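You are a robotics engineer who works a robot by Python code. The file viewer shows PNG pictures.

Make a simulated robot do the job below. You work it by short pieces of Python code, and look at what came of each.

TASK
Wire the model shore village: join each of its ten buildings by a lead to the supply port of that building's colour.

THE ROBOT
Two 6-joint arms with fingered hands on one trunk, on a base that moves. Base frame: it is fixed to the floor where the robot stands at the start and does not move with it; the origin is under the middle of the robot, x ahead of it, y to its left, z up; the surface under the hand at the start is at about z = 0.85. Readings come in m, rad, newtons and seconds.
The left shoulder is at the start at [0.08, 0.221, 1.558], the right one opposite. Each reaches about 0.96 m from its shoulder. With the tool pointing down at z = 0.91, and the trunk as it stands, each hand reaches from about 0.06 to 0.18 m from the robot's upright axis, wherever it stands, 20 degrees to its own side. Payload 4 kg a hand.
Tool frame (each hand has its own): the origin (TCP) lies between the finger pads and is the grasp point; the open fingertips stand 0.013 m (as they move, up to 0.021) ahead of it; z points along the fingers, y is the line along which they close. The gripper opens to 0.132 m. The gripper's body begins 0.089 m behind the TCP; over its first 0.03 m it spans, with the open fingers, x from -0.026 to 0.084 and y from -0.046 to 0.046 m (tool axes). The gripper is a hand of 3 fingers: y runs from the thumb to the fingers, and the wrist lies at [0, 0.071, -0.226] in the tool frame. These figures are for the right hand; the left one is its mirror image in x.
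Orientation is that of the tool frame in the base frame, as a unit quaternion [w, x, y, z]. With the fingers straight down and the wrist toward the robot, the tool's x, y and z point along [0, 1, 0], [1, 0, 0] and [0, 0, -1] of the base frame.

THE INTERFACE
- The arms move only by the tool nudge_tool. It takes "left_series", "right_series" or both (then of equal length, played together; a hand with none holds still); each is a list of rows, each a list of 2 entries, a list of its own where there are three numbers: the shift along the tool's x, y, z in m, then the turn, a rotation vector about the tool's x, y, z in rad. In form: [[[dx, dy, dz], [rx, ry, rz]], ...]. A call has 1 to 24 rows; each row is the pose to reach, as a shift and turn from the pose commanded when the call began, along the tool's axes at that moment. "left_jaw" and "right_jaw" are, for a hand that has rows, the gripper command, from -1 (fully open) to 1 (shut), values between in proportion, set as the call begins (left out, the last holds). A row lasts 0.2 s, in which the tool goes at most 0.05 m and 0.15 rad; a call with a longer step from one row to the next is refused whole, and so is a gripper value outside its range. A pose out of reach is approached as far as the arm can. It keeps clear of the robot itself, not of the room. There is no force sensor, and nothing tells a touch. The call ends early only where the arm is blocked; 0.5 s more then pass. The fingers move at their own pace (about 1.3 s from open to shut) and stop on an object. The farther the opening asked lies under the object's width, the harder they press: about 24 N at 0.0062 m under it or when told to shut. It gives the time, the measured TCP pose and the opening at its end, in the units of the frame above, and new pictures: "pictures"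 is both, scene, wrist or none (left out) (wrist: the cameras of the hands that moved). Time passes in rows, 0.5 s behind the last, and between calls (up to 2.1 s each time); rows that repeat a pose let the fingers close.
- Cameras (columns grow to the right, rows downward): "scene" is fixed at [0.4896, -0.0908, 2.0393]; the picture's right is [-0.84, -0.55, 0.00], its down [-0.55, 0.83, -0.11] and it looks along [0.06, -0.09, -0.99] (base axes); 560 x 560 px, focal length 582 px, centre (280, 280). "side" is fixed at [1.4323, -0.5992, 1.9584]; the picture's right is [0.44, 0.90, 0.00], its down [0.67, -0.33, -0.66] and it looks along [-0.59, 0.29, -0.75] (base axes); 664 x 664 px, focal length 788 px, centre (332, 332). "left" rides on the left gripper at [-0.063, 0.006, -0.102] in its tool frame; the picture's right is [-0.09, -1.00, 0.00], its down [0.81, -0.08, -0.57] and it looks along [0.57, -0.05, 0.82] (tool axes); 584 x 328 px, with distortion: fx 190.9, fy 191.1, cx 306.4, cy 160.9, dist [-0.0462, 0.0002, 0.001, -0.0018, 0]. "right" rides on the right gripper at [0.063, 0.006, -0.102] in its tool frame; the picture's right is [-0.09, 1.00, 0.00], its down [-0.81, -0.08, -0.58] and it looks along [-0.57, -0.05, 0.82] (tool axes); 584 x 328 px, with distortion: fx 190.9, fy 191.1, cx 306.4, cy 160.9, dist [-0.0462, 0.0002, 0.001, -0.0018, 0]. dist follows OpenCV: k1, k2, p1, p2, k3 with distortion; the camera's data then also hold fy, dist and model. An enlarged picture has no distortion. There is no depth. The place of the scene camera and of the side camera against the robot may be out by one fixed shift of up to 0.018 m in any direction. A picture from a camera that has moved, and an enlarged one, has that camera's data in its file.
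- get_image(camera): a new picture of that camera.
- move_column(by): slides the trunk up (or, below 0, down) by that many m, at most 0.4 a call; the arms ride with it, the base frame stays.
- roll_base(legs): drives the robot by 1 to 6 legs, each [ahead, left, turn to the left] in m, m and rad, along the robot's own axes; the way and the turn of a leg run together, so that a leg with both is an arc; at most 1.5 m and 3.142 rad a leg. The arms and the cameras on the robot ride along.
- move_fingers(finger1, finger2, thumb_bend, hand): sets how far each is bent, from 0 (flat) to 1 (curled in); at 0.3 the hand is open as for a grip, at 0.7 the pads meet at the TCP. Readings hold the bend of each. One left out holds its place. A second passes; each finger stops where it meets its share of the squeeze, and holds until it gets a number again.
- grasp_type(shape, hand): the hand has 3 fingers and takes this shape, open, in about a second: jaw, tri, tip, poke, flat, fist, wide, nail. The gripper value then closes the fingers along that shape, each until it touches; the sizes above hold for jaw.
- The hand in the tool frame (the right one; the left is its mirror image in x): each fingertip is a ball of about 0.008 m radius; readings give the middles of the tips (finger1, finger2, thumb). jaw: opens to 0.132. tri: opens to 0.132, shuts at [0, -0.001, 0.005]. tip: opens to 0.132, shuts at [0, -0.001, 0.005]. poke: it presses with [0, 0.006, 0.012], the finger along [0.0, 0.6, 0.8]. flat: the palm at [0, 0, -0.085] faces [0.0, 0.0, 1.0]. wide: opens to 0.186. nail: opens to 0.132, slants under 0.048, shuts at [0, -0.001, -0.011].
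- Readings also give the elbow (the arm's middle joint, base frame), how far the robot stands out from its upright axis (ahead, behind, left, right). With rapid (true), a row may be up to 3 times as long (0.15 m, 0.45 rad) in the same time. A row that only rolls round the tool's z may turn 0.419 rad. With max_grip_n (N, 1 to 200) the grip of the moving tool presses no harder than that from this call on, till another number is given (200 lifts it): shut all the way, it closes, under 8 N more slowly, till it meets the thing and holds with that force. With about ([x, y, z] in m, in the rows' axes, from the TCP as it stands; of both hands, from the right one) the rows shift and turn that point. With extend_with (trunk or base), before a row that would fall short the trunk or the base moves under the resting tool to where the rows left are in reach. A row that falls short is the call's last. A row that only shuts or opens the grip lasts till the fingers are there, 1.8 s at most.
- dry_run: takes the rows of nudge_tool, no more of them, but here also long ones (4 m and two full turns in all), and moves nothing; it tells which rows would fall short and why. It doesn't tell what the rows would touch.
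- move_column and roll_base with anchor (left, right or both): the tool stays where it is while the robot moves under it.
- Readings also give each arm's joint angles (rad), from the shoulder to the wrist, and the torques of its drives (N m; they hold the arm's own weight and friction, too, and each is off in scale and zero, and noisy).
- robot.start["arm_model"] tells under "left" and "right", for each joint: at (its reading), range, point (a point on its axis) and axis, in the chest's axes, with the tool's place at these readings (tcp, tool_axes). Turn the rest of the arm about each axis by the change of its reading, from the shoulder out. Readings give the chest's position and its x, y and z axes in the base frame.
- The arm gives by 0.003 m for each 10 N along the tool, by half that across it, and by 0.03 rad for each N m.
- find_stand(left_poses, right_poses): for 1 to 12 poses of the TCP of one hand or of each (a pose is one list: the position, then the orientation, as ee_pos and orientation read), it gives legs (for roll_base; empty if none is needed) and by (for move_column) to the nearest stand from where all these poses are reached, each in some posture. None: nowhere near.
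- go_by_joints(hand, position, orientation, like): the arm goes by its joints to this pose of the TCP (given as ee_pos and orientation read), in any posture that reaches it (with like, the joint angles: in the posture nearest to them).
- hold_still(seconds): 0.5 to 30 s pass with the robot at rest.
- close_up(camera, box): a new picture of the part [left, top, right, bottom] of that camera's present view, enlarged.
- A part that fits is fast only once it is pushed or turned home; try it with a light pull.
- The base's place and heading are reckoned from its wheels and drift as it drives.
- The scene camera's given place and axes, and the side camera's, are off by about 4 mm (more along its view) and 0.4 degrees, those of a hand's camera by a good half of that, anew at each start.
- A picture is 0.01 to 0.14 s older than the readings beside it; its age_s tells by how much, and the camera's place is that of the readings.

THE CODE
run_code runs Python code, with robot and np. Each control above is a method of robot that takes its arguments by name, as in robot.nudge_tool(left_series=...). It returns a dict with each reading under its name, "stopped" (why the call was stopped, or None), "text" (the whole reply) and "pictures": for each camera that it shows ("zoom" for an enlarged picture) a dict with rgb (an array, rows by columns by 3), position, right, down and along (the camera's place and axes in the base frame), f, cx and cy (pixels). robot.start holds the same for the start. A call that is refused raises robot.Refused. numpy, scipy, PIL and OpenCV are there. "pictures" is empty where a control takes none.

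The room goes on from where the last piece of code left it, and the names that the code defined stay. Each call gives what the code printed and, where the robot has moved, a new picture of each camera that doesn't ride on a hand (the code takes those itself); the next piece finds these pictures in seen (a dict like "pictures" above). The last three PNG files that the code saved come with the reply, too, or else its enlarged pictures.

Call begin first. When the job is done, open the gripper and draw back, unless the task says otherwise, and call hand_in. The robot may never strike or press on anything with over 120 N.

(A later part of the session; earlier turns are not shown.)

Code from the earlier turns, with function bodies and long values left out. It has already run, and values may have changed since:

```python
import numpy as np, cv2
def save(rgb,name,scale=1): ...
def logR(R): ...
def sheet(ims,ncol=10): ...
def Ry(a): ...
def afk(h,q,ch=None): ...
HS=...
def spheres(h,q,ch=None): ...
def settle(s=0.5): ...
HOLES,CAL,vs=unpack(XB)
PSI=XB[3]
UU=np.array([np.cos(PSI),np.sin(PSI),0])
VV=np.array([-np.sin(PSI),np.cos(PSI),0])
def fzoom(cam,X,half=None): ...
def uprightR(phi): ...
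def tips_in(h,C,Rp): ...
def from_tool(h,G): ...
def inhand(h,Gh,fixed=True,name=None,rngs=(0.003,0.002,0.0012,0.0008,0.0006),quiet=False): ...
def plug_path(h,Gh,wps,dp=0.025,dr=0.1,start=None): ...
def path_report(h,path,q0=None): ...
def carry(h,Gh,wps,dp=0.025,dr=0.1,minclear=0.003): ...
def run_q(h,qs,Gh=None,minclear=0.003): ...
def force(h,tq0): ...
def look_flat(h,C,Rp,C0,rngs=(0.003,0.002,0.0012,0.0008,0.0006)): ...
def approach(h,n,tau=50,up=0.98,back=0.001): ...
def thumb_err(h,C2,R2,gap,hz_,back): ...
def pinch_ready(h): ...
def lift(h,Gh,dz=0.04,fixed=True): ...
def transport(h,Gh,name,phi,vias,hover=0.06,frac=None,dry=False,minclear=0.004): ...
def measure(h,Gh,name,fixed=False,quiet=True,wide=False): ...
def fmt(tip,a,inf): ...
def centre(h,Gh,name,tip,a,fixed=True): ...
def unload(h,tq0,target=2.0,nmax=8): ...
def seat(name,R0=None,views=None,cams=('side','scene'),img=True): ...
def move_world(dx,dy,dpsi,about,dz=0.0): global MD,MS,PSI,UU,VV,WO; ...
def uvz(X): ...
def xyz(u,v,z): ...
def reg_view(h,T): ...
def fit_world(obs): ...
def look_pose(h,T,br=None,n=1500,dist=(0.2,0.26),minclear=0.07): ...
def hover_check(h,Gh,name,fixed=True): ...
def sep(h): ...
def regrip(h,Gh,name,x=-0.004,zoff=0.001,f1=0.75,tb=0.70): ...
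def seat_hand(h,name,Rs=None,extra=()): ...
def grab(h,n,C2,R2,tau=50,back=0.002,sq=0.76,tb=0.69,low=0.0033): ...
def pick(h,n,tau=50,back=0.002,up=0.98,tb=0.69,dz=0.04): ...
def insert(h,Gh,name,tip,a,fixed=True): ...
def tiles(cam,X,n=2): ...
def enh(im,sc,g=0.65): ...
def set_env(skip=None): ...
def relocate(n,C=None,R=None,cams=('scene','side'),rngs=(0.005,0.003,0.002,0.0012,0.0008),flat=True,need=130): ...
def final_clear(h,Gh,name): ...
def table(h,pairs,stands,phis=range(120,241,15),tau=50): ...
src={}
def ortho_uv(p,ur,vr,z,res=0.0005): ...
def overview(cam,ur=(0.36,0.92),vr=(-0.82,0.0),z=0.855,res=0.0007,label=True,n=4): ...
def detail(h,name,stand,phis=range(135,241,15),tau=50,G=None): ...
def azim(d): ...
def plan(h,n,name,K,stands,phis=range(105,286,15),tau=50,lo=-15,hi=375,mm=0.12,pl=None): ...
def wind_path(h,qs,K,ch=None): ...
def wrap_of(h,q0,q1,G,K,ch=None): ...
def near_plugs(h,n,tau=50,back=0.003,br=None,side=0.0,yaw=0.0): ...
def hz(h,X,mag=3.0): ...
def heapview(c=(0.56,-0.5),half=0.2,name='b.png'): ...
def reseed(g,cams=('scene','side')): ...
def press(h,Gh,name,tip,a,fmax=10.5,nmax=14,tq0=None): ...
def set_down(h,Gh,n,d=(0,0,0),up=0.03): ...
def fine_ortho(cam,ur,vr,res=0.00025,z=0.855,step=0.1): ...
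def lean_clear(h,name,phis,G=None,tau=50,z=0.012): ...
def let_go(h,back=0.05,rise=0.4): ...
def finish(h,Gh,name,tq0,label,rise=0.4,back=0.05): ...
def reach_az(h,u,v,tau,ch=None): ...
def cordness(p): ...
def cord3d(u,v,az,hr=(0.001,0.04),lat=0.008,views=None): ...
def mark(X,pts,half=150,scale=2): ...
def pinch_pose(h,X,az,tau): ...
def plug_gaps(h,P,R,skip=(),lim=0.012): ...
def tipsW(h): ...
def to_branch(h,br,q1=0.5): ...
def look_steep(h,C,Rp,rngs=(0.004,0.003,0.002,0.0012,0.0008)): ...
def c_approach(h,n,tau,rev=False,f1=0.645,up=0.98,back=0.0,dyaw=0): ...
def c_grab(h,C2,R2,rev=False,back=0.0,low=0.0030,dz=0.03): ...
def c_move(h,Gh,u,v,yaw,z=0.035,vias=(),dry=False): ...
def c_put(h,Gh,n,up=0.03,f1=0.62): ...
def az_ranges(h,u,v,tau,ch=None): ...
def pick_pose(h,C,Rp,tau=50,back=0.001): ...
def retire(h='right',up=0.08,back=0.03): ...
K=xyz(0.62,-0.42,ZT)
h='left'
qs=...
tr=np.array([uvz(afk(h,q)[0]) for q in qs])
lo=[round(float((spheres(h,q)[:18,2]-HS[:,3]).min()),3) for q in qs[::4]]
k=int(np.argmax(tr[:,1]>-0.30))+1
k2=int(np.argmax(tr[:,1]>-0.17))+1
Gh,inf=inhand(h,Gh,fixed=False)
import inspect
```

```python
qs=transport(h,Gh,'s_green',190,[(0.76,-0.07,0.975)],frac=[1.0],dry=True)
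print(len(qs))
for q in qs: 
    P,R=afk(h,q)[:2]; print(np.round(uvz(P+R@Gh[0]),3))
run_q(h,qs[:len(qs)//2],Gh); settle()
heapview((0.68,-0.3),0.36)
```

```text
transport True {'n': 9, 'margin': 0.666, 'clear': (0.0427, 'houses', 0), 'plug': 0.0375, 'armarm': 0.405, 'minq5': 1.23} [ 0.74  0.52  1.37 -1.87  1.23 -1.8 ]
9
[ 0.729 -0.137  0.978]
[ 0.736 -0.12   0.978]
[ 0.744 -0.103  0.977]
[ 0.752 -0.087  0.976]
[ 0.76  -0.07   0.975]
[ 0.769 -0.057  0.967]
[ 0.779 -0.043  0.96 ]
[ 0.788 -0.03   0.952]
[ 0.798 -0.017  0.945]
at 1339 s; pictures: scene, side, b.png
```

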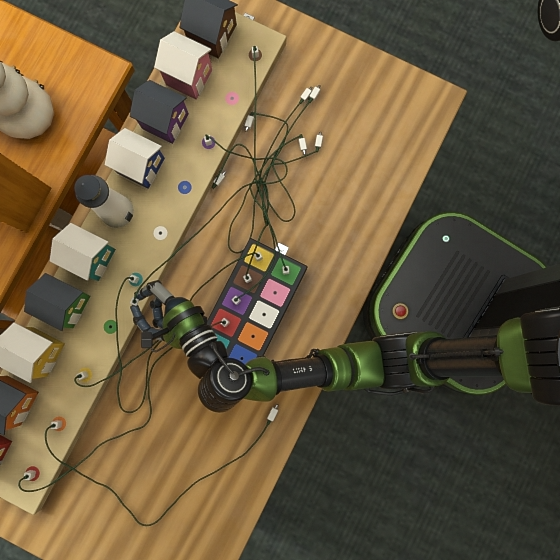

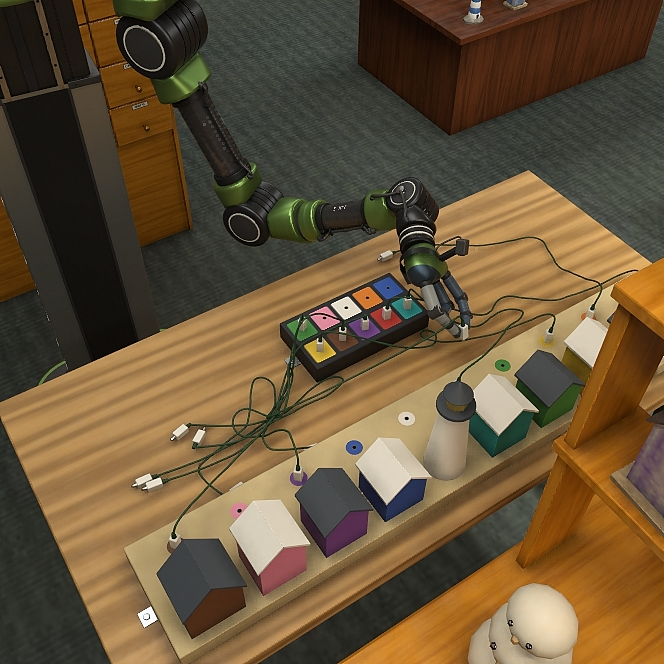

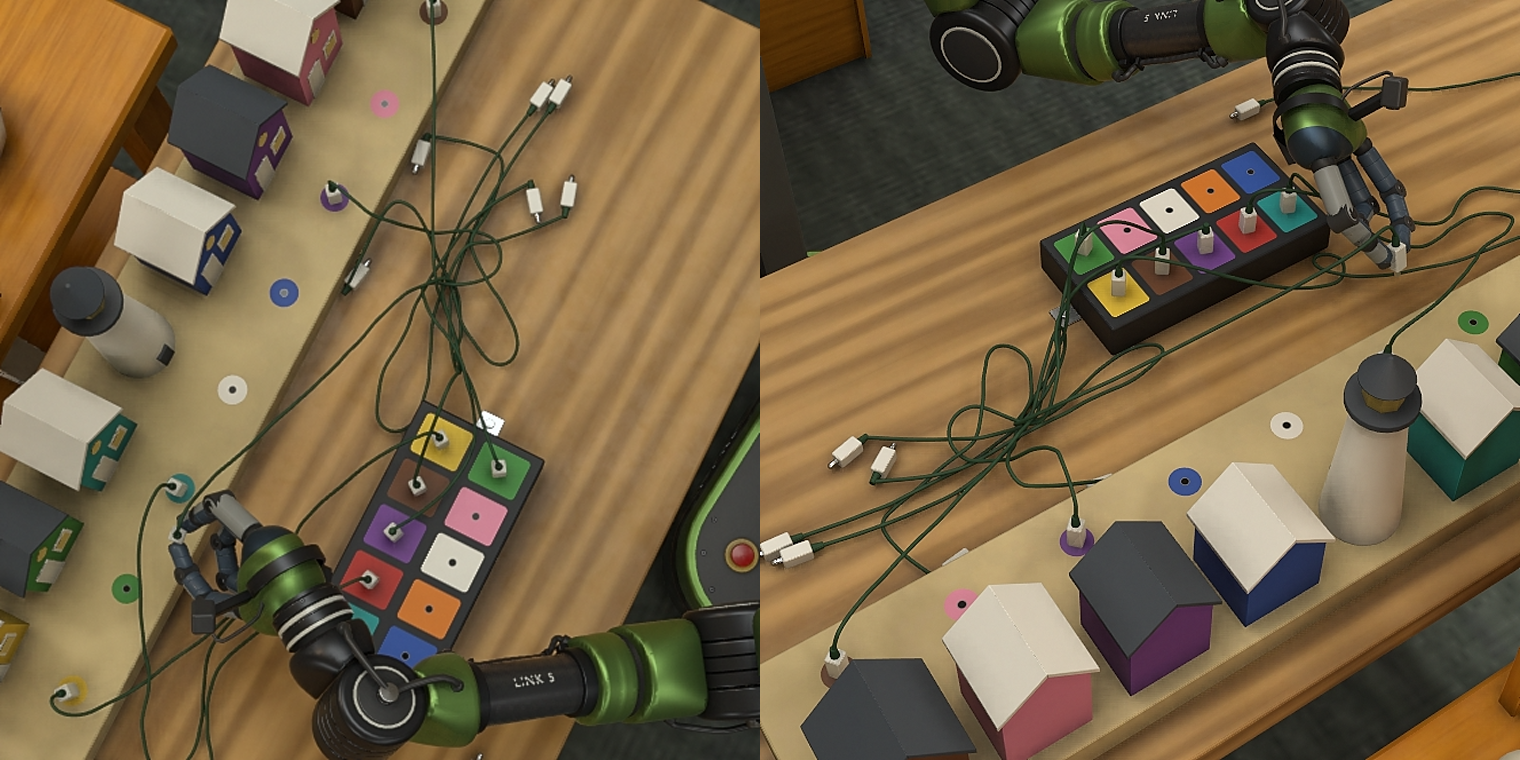

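```python
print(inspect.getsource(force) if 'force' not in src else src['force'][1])
print(src['inhand'][1])
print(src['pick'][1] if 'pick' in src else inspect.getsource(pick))
Gh,inf=inhand(h,Gh); save(inf['im'],'a.png'); print(Gh)
```

```text
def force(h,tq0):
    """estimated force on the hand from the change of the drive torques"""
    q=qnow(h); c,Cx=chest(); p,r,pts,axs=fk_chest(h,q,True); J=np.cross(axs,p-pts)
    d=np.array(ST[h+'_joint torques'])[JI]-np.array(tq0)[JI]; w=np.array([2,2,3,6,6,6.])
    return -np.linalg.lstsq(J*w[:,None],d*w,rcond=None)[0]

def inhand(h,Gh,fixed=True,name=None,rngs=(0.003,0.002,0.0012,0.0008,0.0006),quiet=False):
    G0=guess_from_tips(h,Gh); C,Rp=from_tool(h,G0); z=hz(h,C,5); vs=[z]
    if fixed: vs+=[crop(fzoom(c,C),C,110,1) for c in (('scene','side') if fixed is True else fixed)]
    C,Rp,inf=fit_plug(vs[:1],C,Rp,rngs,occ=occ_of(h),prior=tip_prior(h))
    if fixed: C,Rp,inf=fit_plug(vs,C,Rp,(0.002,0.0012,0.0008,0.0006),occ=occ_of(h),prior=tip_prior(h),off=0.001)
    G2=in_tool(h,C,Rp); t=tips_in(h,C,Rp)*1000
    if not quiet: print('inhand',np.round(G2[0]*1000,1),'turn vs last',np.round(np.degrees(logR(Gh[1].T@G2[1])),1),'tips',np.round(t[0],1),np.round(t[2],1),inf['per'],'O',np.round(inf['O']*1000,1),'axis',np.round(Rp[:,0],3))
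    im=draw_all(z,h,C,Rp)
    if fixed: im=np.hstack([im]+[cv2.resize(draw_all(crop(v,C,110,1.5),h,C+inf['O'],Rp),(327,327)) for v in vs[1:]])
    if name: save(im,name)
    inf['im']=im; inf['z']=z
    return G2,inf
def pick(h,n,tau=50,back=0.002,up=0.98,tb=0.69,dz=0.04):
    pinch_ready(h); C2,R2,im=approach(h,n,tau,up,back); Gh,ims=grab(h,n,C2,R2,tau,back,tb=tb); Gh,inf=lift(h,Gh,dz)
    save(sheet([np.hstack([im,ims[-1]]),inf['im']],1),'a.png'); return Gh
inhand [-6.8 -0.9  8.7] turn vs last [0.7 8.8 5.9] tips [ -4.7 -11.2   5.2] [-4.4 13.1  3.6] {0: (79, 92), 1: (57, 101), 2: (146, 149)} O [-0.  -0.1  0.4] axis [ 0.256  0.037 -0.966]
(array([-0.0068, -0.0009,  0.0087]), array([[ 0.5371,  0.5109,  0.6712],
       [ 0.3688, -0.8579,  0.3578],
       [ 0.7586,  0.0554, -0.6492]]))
at 1339 s; pictures: a.png
```

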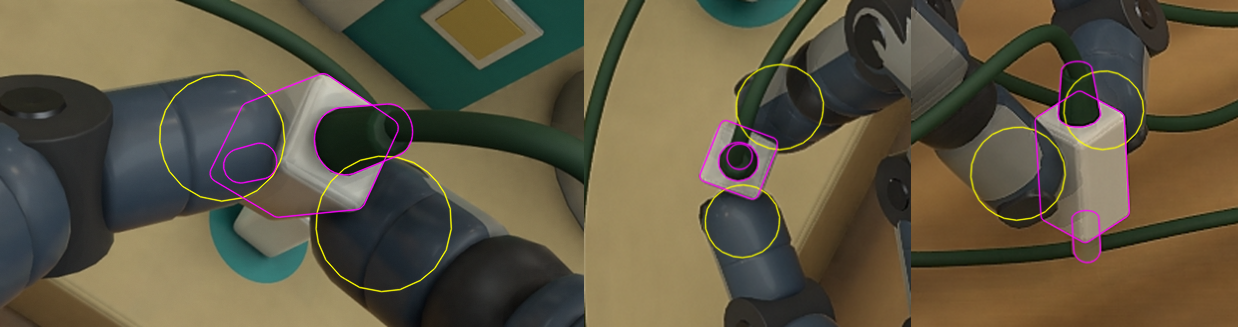

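```python
heapview((0.66,-0.40),0.15)
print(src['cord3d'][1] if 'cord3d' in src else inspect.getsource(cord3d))
```

```text
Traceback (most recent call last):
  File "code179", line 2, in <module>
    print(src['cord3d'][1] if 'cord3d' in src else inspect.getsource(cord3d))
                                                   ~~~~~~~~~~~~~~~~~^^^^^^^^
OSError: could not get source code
at 1339 s; pictures: b.png
```

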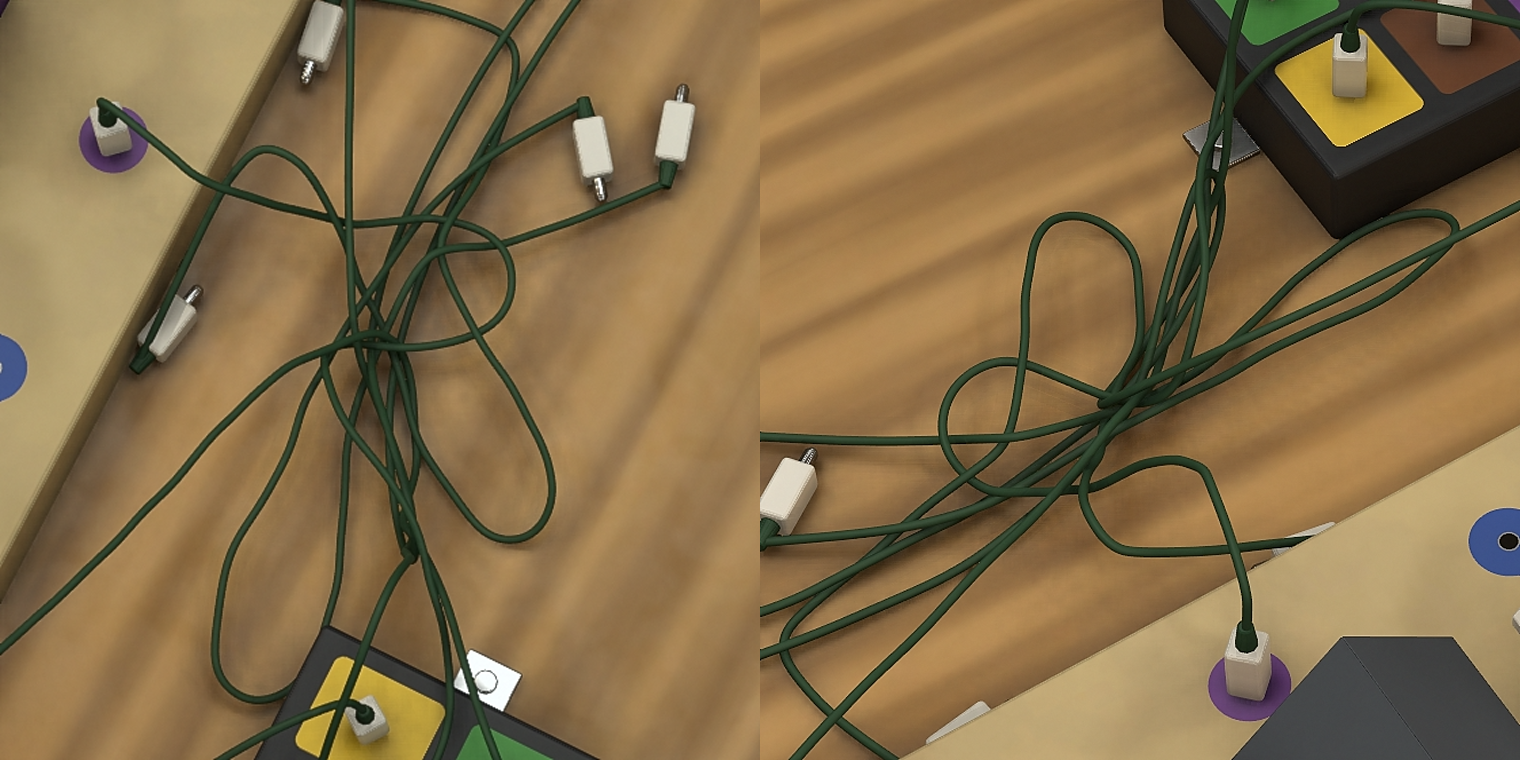

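```python
X=xyz(0.655,-0.405,0.89); a=fzoom('scene',X,30); b=fzoom('side',X,36)
save(np.hstack([cv2.resize(a['rgb'],(760,760),interpolation=cv2.INTER_CUBIC),cv2.resize(b['rgb'],(760,760),interpolation=cv2.INTER_CUBIC)]),'b.png')
import glob,re
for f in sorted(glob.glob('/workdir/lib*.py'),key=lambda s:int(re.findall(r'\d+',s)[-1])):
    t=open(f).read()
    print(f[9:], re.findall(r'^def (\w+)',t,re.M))
```

```text
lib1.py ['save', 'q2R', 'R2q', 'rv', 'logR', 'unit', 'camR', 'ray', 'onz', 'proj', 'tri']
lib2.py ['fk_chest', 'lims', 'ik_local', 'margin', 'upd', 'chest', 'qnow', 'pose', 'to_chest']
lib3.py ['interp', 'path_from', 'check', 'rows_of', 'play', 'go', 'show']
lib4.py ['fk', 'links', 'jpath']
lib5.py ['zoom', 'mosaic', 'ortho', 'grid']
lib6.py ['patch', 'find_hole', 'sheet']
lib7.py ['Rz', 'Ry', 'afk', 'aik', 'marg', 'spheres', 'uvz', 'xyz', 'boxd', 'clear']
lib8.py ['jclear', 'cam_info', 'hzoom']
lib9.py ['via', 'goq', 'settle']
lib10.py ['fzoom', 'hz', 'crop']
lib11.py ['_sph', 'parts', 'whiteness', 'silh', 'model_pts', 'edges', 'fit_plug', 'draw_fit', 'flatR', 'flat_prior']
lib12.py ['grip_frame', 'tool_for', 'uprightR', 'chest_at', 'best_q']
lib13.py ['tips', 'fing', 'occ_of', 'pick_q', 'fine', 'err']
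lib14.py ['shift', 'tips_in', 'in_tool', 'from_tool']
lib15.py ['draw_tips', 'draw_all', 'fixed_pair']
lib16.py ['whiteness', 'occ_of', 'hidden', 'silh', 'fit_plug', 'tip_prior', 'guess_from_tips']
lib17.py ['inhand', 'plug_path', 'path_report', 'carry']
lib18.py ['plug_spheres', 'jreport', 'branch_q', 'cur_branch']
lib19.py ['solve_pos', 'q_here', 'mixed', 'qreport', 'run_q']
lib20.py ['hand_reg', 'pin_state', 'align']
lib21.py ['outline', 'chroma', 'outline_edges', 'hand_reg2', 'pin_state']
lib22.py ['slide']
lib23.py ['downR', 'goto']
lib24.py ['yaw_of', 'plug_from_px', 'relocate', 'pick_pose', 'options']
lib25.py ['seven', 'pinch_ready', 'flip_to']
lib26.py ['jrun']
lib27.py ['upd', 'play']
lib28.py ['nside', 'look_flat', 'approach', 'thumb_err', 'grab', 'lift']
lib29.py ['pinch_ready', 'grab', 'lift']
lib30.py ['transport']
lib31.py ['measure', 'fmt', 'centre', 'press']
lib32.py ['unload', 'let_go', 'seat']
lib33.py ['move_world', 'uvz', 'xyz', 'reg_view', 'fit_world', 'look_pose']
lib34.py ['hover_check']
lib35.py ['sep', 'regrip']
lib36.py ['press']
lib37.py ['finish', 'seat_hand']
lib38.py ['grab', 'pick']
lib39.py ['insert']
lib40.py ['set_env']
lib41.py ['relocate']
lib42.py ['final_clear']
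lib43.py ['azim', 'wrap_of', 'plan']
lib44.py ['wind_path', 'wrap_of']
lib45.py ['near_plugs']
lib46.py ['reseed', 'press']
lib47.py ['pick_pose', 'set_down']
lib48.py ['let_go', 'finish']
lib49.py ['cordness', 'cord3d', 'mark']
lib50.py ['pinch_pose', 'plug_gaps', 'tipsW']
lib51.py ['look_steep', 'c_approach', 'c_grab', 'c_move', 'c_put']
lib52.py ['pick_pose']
at 1339 s; pictures: b.png
```

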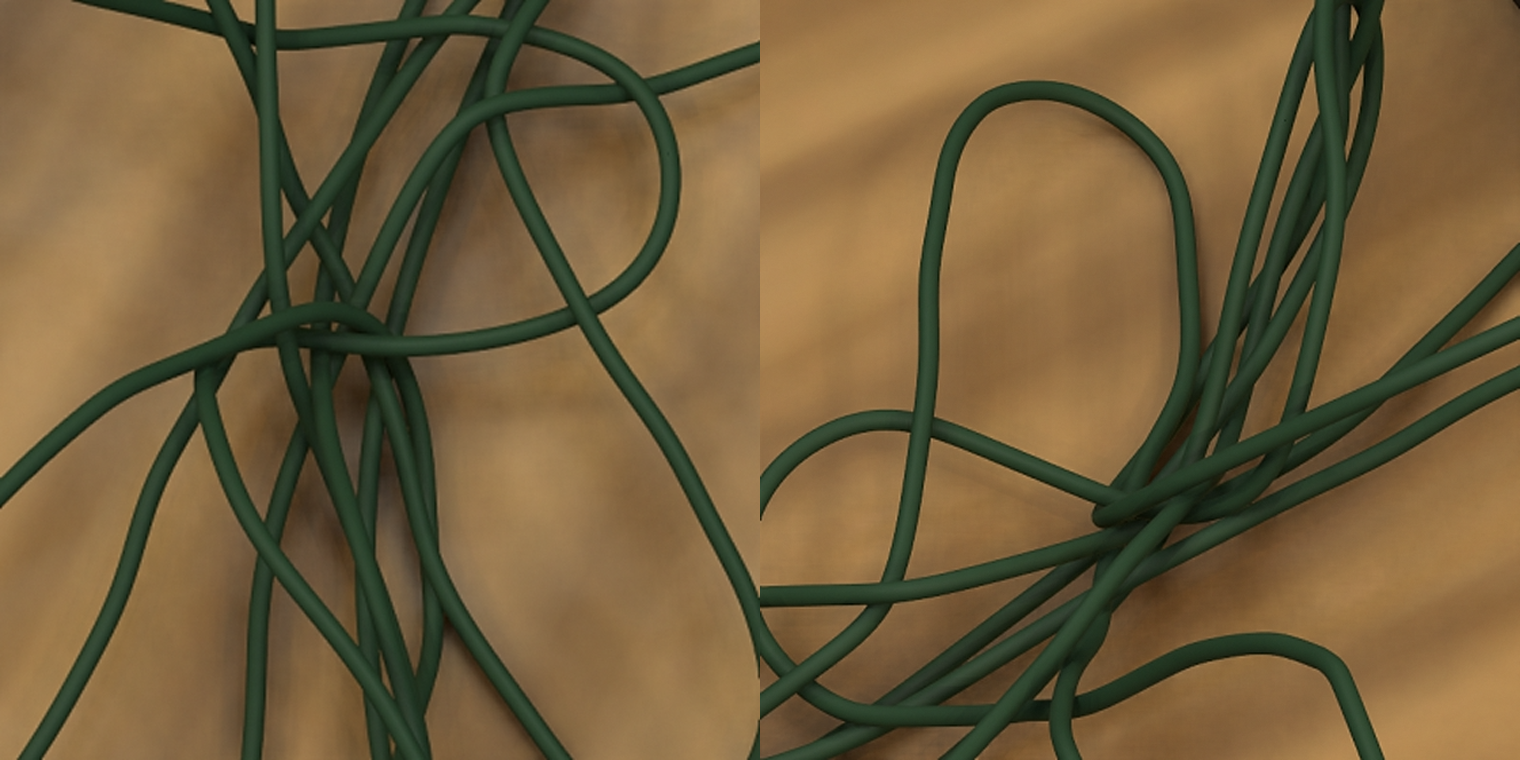

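```python
detail(h,'s_green',None,range(150,200,10),G=Gh)
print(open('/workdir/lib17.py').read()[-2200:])
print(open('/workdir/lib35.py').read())
```

```text
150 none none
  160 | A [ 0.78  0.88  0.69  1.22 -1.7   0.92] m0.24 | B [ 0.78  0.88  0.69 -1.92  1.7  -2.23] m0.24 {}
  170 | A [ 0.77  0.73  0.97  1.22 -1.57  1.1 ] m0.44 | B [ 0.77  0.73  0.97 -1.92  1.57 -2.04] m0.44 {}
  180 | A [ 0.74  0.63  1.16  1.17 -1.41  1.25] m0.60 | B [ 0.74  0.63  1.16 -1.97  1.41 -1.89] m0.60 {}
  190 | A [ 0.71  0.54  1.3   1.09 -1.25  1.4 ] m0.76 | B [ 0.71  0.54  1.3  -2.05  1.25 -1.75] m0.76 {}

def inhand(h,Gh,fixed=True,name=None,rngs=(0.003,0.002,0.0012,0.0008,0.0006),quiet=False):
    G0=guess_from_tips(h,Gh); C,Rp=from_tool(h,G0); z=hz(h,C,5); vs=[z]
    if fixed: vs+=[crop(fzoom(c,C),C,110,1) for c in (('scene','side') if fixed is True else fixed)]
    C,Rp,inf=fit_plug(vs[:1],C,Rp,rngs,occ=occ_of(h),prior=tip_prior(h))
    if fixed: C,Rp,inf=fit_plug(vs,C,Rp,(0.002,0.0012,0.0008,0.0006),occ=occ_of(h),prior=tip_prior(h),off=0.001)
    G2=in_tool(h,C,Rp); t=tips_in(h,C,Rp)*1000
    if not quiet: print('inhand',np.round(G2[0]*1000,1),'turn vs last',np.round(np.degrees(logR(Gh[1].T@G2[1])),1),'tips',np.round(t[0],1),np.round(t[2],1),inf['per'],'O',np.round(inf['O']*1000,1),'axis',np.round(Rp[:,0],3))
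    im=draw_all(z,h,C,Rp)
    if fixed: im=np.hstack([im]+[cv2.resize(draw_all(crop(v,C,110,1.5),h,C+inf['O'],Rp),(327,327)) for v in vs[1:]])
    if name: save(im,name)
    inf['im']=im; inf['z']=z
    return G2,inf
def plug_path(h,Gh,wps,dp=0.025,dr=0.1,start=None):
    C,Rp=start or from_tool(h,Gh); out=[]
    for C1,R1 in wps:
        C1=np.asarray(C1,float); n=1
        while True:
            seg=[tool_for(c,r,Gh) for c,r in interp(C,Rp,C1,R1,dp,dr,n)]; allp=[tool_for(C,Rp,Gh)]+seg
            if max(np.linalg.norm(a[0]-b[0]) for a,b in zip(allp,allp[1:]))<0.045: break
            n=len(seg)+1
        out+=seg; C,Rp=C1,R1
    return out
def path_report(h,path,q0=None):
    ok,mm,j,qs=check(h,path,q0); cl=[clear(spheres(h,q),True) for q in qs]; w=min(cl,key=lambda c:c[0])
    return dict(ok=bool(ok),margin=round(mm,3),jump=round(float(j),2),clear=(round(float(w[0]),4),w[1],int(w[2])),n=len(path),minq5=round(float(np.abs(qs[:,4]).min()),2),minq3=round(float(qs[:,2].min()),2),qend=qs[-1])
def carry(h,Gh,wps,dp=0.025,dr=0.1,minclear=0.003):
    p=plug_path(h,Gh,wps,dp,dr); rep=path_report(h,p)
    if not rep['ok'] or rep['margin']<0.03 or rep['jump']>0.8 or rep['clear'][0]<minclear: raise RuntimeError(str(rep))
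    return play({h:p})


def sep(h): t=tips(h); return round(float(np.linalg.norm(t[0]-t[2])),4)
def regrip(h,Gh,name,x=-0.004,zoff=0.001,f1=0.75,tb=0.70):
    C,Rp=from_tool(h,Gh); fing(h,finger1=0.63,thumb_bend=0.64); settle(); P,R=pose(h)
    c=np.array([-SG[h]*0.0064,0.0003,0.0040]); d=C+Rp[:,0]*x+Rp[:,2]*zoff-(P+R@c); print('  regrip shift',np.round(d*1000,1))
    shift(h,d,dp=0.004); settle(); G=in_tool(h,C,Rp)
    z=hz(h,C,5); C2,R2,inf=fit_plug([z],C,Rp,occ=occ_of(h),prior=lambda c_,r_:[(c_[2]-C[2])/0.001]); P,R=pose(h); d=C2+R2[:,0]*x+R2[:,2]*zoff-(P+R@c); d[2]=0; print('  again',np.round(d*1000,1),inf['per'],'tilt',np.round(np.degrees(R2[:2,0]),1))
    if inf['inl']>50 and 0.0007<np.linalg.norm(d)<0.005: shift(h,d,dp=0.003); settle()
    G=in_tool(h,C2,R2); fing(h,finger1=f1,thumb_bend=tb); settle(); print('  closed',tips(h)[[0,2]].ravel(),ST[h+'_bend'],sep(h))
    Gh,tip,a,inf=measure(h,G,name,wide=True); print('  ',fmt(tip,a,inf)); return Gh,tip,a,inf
at 1339 s; pictures: none, as the robot has not moved
```

```python
C,Rp=from_tool(h,Gh); print(uvz(C))
Ru=uprightR(np.radians(168)+PSI)
print(path_report(h,plug_path(h,Gh,[(C+[0,0,-0.005],Ru)])))
carry(h,Gh,[(C+[0,0,-0.005],Ru)]); settle()
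Gh,inf=inhand(h,Gh); save(inf['im'],'a.png'); print(sep(h))
```

```text
[ 0.7556 -0.0871  0.9771]
{'ok': True, 'margin': 0.334, 'jump': 0.09, 'clear': (0.0608, 'table', 18), 'n': 5, 'minq5': 1.34, 'minq3': 1.49, 'qend': array([ 0.7192,  0.5675,  1.4855, -1.9145,  1.6732, -1.7022])}
inhand [-6.8 -0.8  8.8] turn vs last [-0.7 -0.6 -0.2] tips [ -4.8 -11.2   5.1] [-4.6 13.1  3.8] {0: (78, 88), 1: (65, 82), 2: (123, 138)} O [ 0.4 -0.2  0.2] axis [-0.01   0.002 -1.   ]
0.0243
at 1341 s; pictures: scene, side, a.png
```

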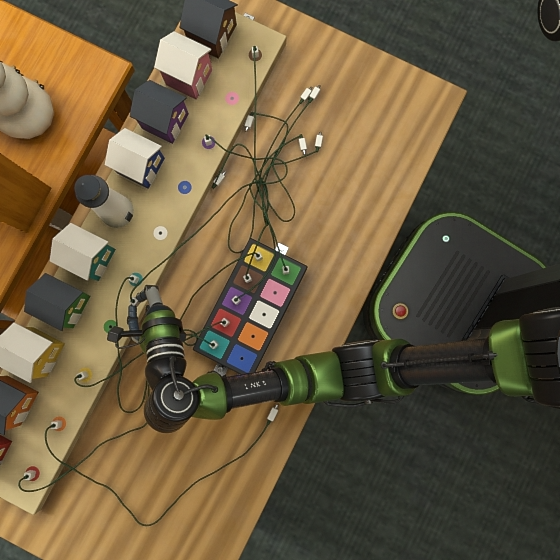

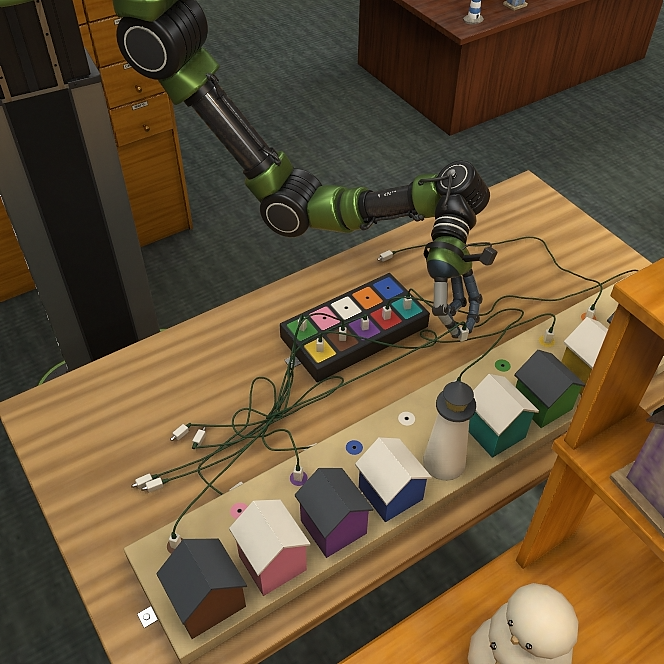

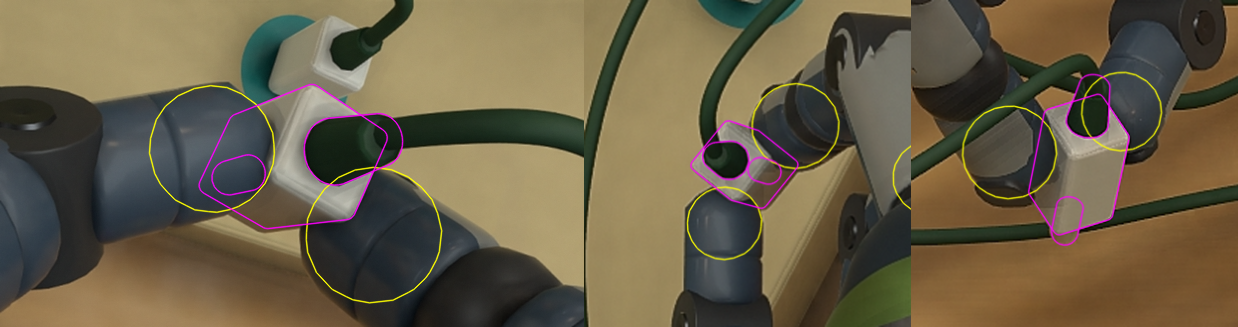

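```python
C0,_=from_tool(h,Gh); T=HOLES['s_green']+[0,0,0.075]; ims=[]
for k in range(1,5):
    X=C0+(T-C0)*k/4
    carry(h,Gh,[(X,Ru)]); settle()
    G2,inf=inhand(h,Gh,fixed=False); ims.append(inf['im']); turn=np.degrees(np.linalg.norm(logR(Gh[1].T@G2[1]))); Gh=G2
    t=tips_in(h,*from_tool(h,Gh))*1000
    if turn>6 or max(t[0][2],t[2][2])>5.9 or sep(h)<0.0235: print('stop',k); break
save(sheet(ims,2),'a.png'); heapview((0.68,-0.3),0.36)
```

```text
inhand [-6.5 -1.   9.2] turn vs last [ 0.8 -0.1  0.7] tips [ -5.3 -11.4   5.4] [-4.8 12.9  3.7] {0: (81, 83)} O [0. 0. 0.] axis [-0.004 -0.014 -1.   ]
inhand [-6.6 -0.7  8.5] turn vs last [ 0.3 -1.  -0.6] tips [ -4.6 -11.1   5.1] [-4.4 13.2  3.3] {0: (73, 84)} O [0. 0. 0.] axis [-0.012  0.015 -1.   ]
inhand [-6.5 -0.7  8.6] turn vs last [ 1.  -0.4 -0.6] tips [ -4.6 -11.1   5.3] [-4.7 13.2  3. ] {0: (81, 96)} O [0. 0. 0.] axis [-0.01   0.013 -1.   ]
inhand [-6.5 -1.   9.1] turn vs last [-1.1  1.9  0.7] tips [ -5.2 -11.4   5.4] [-4.9 12.9  3.7] {0: (79, 84)} O [0. 0. 0.] axis [ 0.035 -0.019 -0.999]
at 1348 s; pictures: scene, side, a.png, b.png
```

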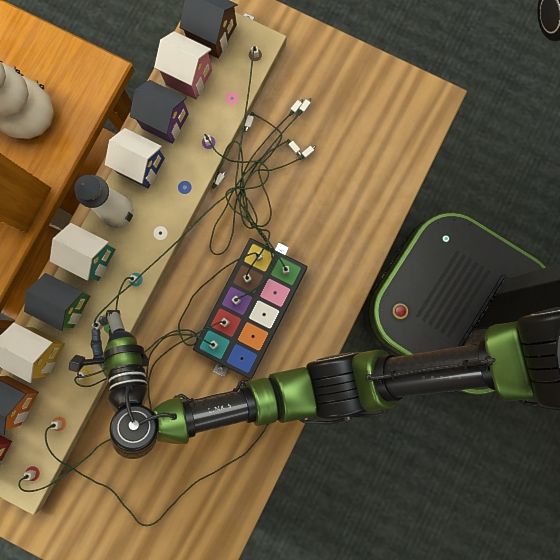

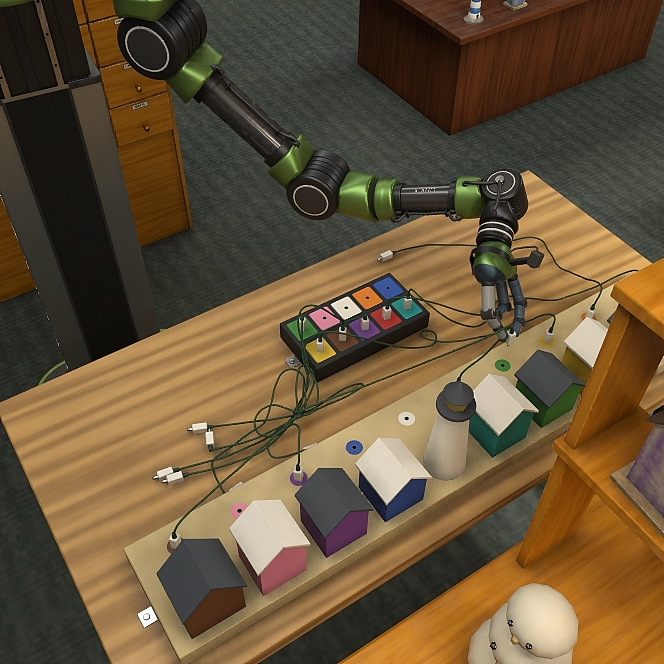

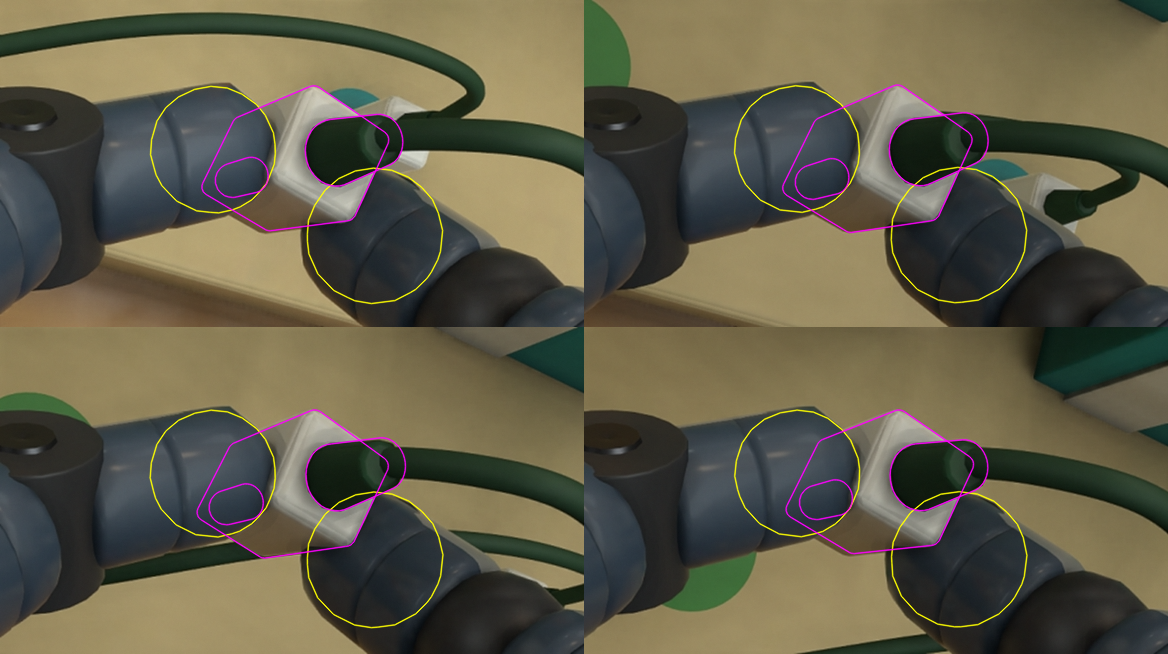

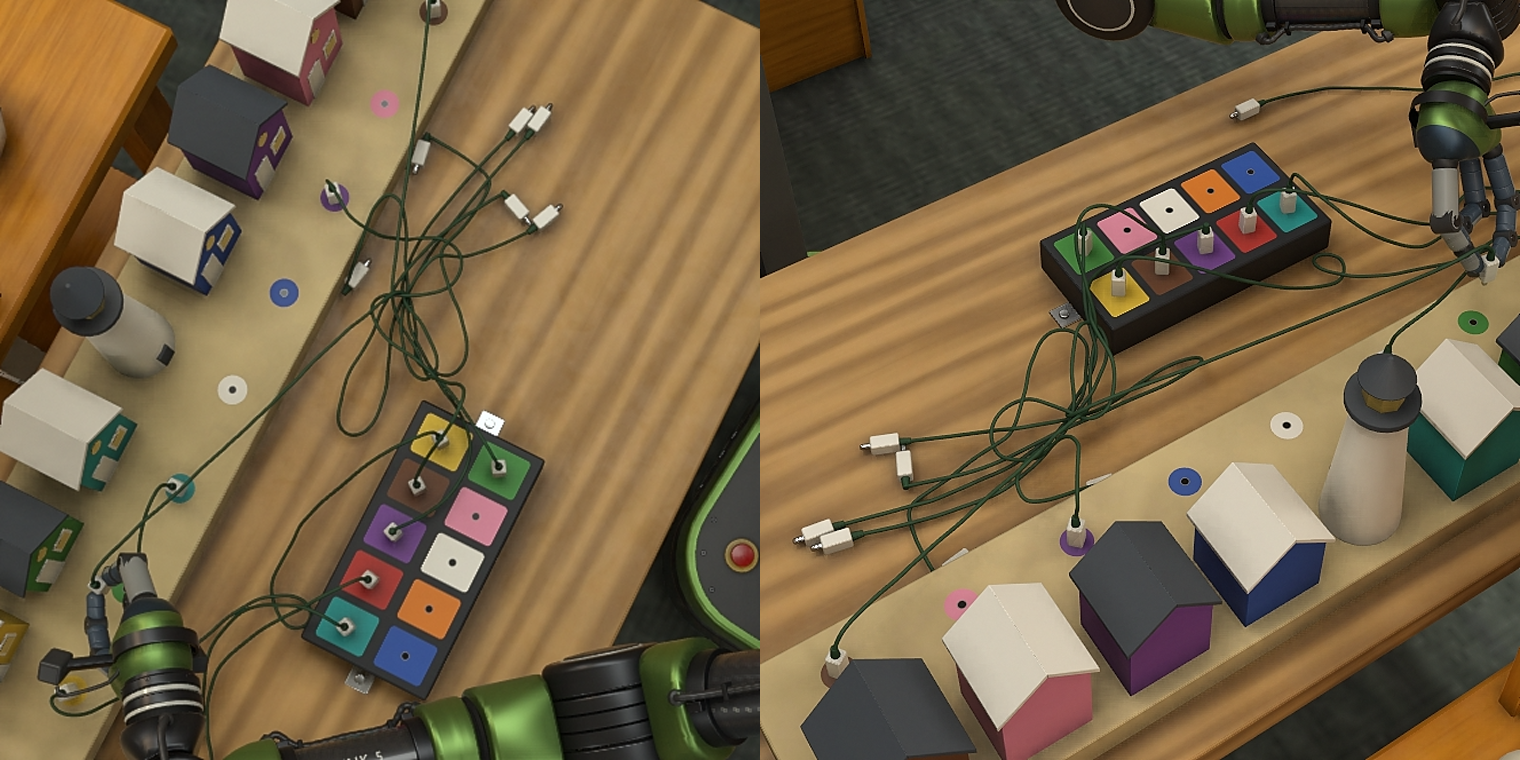

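```python
X=T+0.02*VV+0.002*UU+[0,0,0.005]
print(path_report(h,plug_path(h,Gh,[(X,Ru)])))
carry(h,Gh,[(X,Ru)]); settle()
Gh,inf=inhand(h,Gh,fixed=False)
carry(h,Gh,[(HOLES['s_green']+[0,0,0.062],Ru)]); settle()
Gh,tip,a_=hover_check(h,Gh,'s_green'); print(tip,a_); final_clear(h,Gh,'s_green'); heapview((0.72,-0.2),0.3)
```

```text
{'ok': True, 'margin': 0.351, 'jump': 0.13, 'clear': (0.0438, 'houses', 5), 'n': 1, 'minq5': 1.66, 'minq3': 1.0, 'qend': array([ 0.7952,  0.8249,  0.9988, -1.9104,  1.6559, -1.9447])}
inhand [-7.  -0.3  7.9] turn vs last [-0.4 -1.6 -2.5] tips [ -3.7 -10.7   4.7] [-4.5 13.6  3.2] {0: (84, 99)} O [0. 0. 0.] axis [-0.024  0.045 -0.999]
inhand [-6.6 -0.9  9. ] turn vs last [-0.3  1.1  2.7] tips [ -5.1 -11.3   5.2] [-4.7 13.   3.7] {0: (80, 83), 1: (77, 96), 2: (138, 143)} O [-0.3  0.9  1.1] axis [ 0.016 -0.046 -0.999]
pin tip mm [ 1.29 -2.49 38.37] tilt deg [-2.7 -0.9] reg [ 0.1  0.6  0.6 -0.8  0.1 -1.5] {'s_green': 38, 's_yellow': 54} sd [0.2  0.22 0.2 ]
[ 0.0013 -0.0025  0.0384] [ 0.0163 -0.0465 -0.9988]
final clearance {'board': (0.0038, 6)} marg 0.41
at 1351 s; pictures: scene, side, a.png, b.png
```

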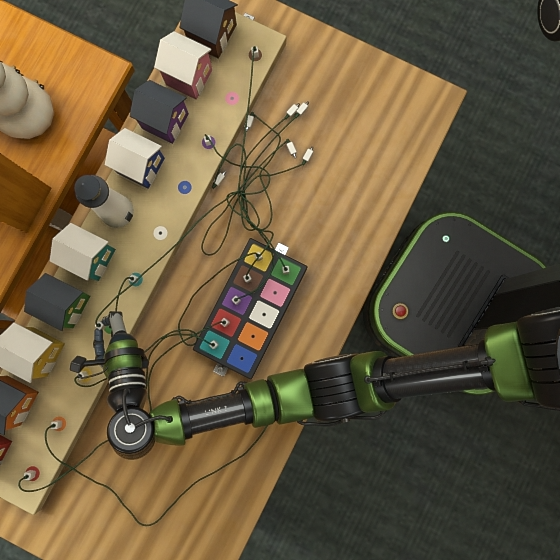

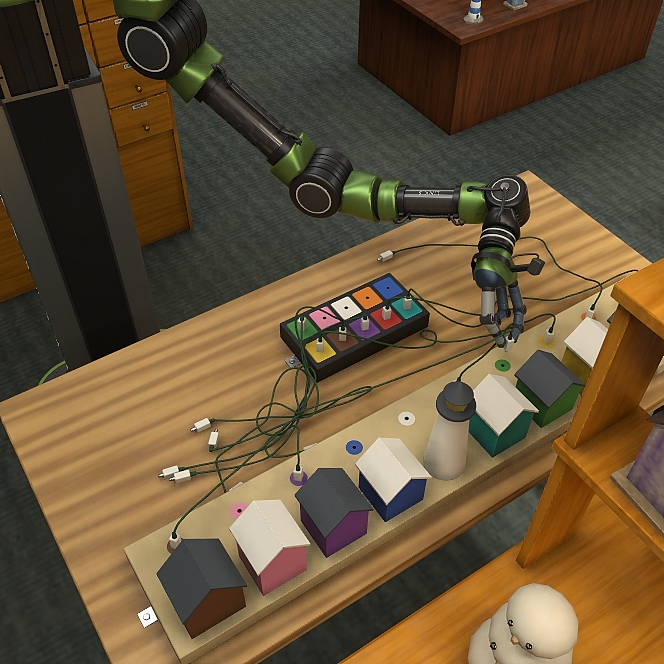

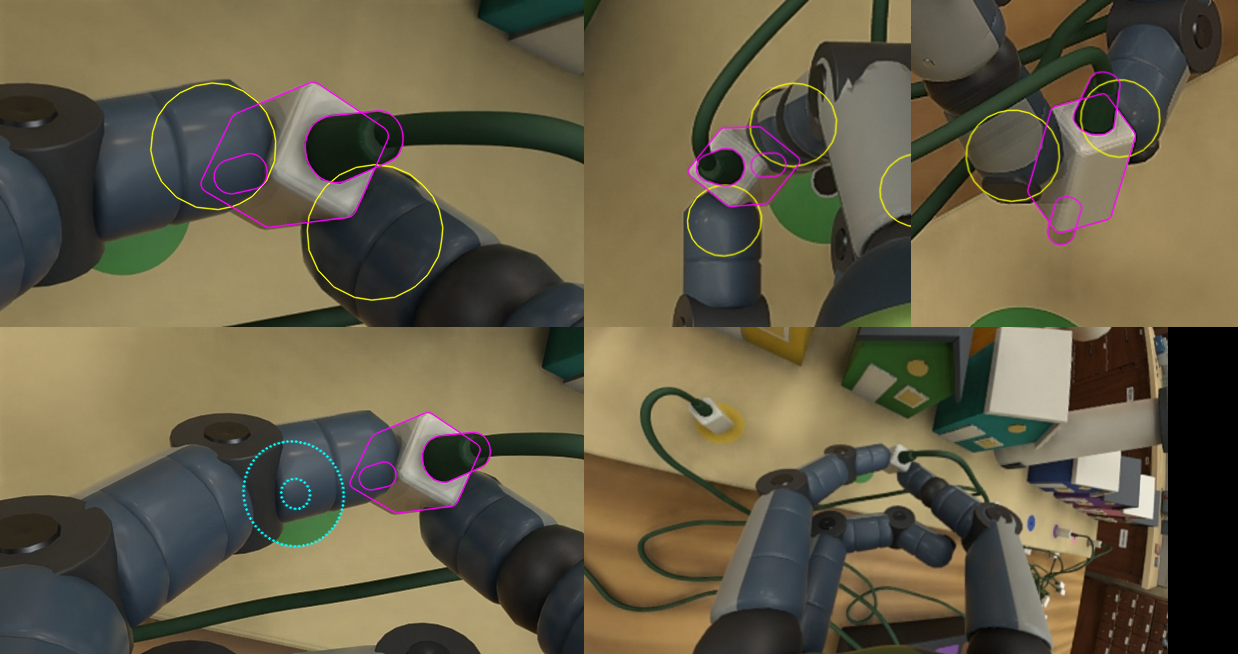

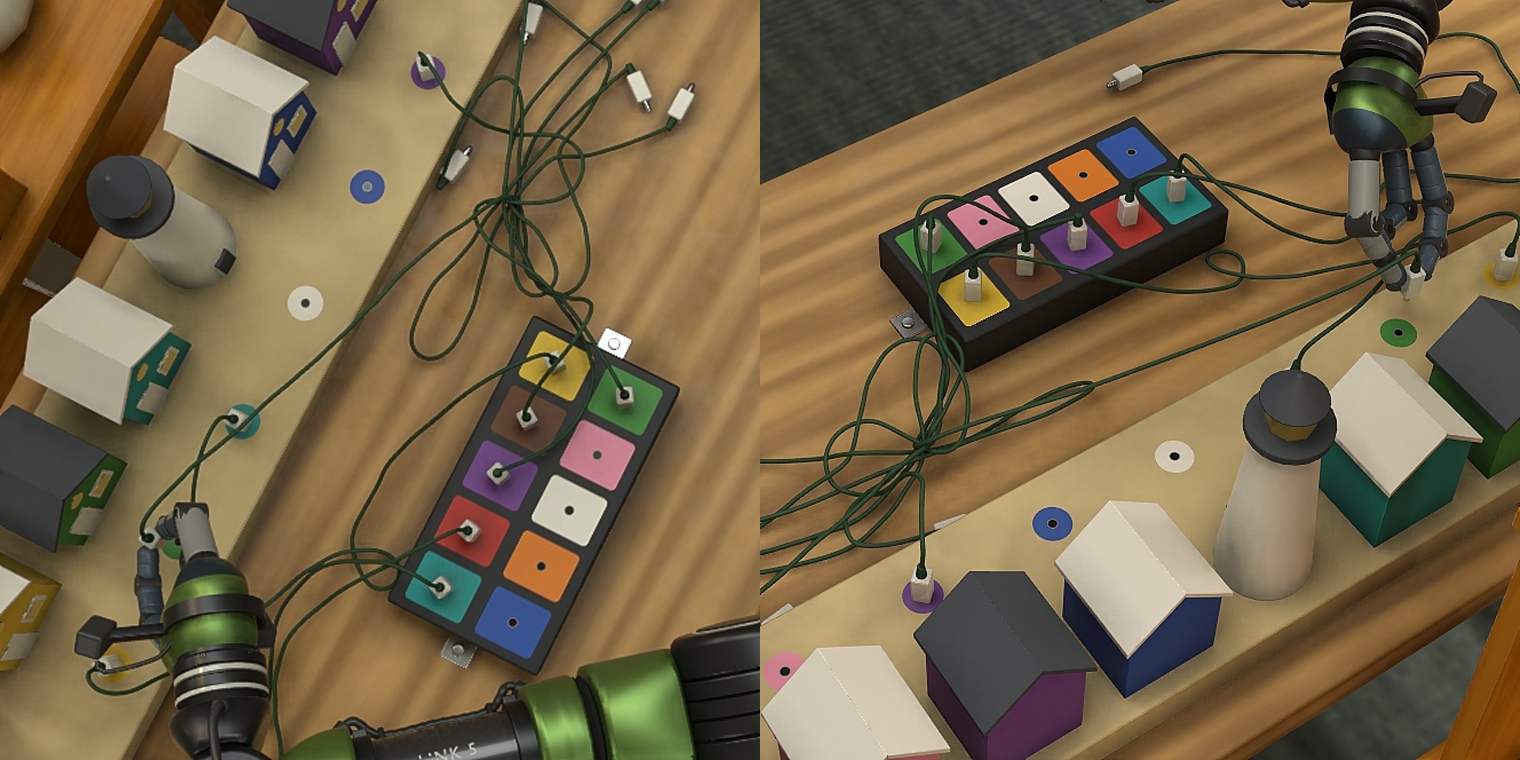

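```python
Gh,tip,a_,tq0,res=insert(h,Gh,'s_green',tip,a_); print(res)
r=seat('s_green',from_tool(h,Gh)[1]); print(type(r))
```

```text
8mm tip [-0.09  0.41  7.33] tilt [-0.   0.2] reg 176 fit 288 f [ -5.  -11.1   5.2] th [-4.6 13.1  3.6]
  2mm tip [-1.82  0.07  2.61] tilt [-1.6  0.6] reg 175 fit 84 f [ -4.5 -10.9   4.9] th [-4.3 13.3  3.2]
  2mm tip [-0.08  0.52  1.83] tilt [-0.1 -0.3] reg 179 fit 84 f [ -4.6 -11.    5. ] th [-4.3 13.3  3.2]
  2mm tip [0.15 0.26 1.82] tilt [-0.2 -0.2] reg 180 fit 84 f [ -4.6 -11.    4.9] th [-4.3 13.3  3.2]
   0 F [ 0.5  0.2 -0.5] tip [-0.42 -0.56 -0.17] tilt [-0.1 -0.3] reg 179 fit 84 f [ -4.5 -10.9   4.9] th [-4.3 13.3  3.2] 0.0243
   1 F [-0.6  1.   2.4] tip [-0.45  0.01 -1.94] tilt [-1.3 -0.2] reg 172 fit 90 f [ -3.9 -11.8   3.3] th [-4.1 13.4  3.1] 0.0252
   2 F [-0.9  1.3  4.3] tip [-0.47  0.05 -2.78] tilt [-1.  -0.1] reg 172 fit 87 f [ -3.7 -11.8   3.2] th [-3.9 13.4  3.1] 0.0252
   3 F [0.1 0.7 5.5] tip [-0.44  0.2  -3.93] tilt [ 0.6 -0.5] reg 163 fit 84 f [ -4.9 -11.1   4. ] th [-3.5 13.4  3.1] 0.0245
   4 F [-1.3  0.1  7.7] tip [-0.5   0.27 -4.38] tilt [-0.1 -0.6] reg 167 fit 86 f [ -4.5 -11.1   3.9] th [-3.1 13.3  3. ] 0.0245
   5 F [-1.6  2.3 10.7] tip [-0.57  0.31 -5.14] tilt [0.2 0.1] reg 164 fit 86 f [ -4.1 -11.1   3.8] th [-2.9 13.3  3. ] 0.0245
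   6 F [-0.5  1.5  8.2] tip [-0.44  0.33 -8.78] tilt [ 1.  -0.1] reg 150 fit 86 f [ -4.  -11.1   3.8] th [-2.9 13.4  2.9] 0.0245
   7 F [-2.6  1.7 10.6] tip [-0.53  0.23 -9.26] tilt [-0.7  0.1] reg 151 fit 88 f [ -4.  -11.2   3.9] th [-2.8 13.3  3. ] 0.0245
   -> home
home
s_green centre height 12.4 lowest edge 0.3 tilt 0.9 xy [ 0. -0.] {0: (116, 133), 1: (84, 113)}
<class 'numpy.ndarray'>
at 1365 s; pictures: scene, side, a.png
```

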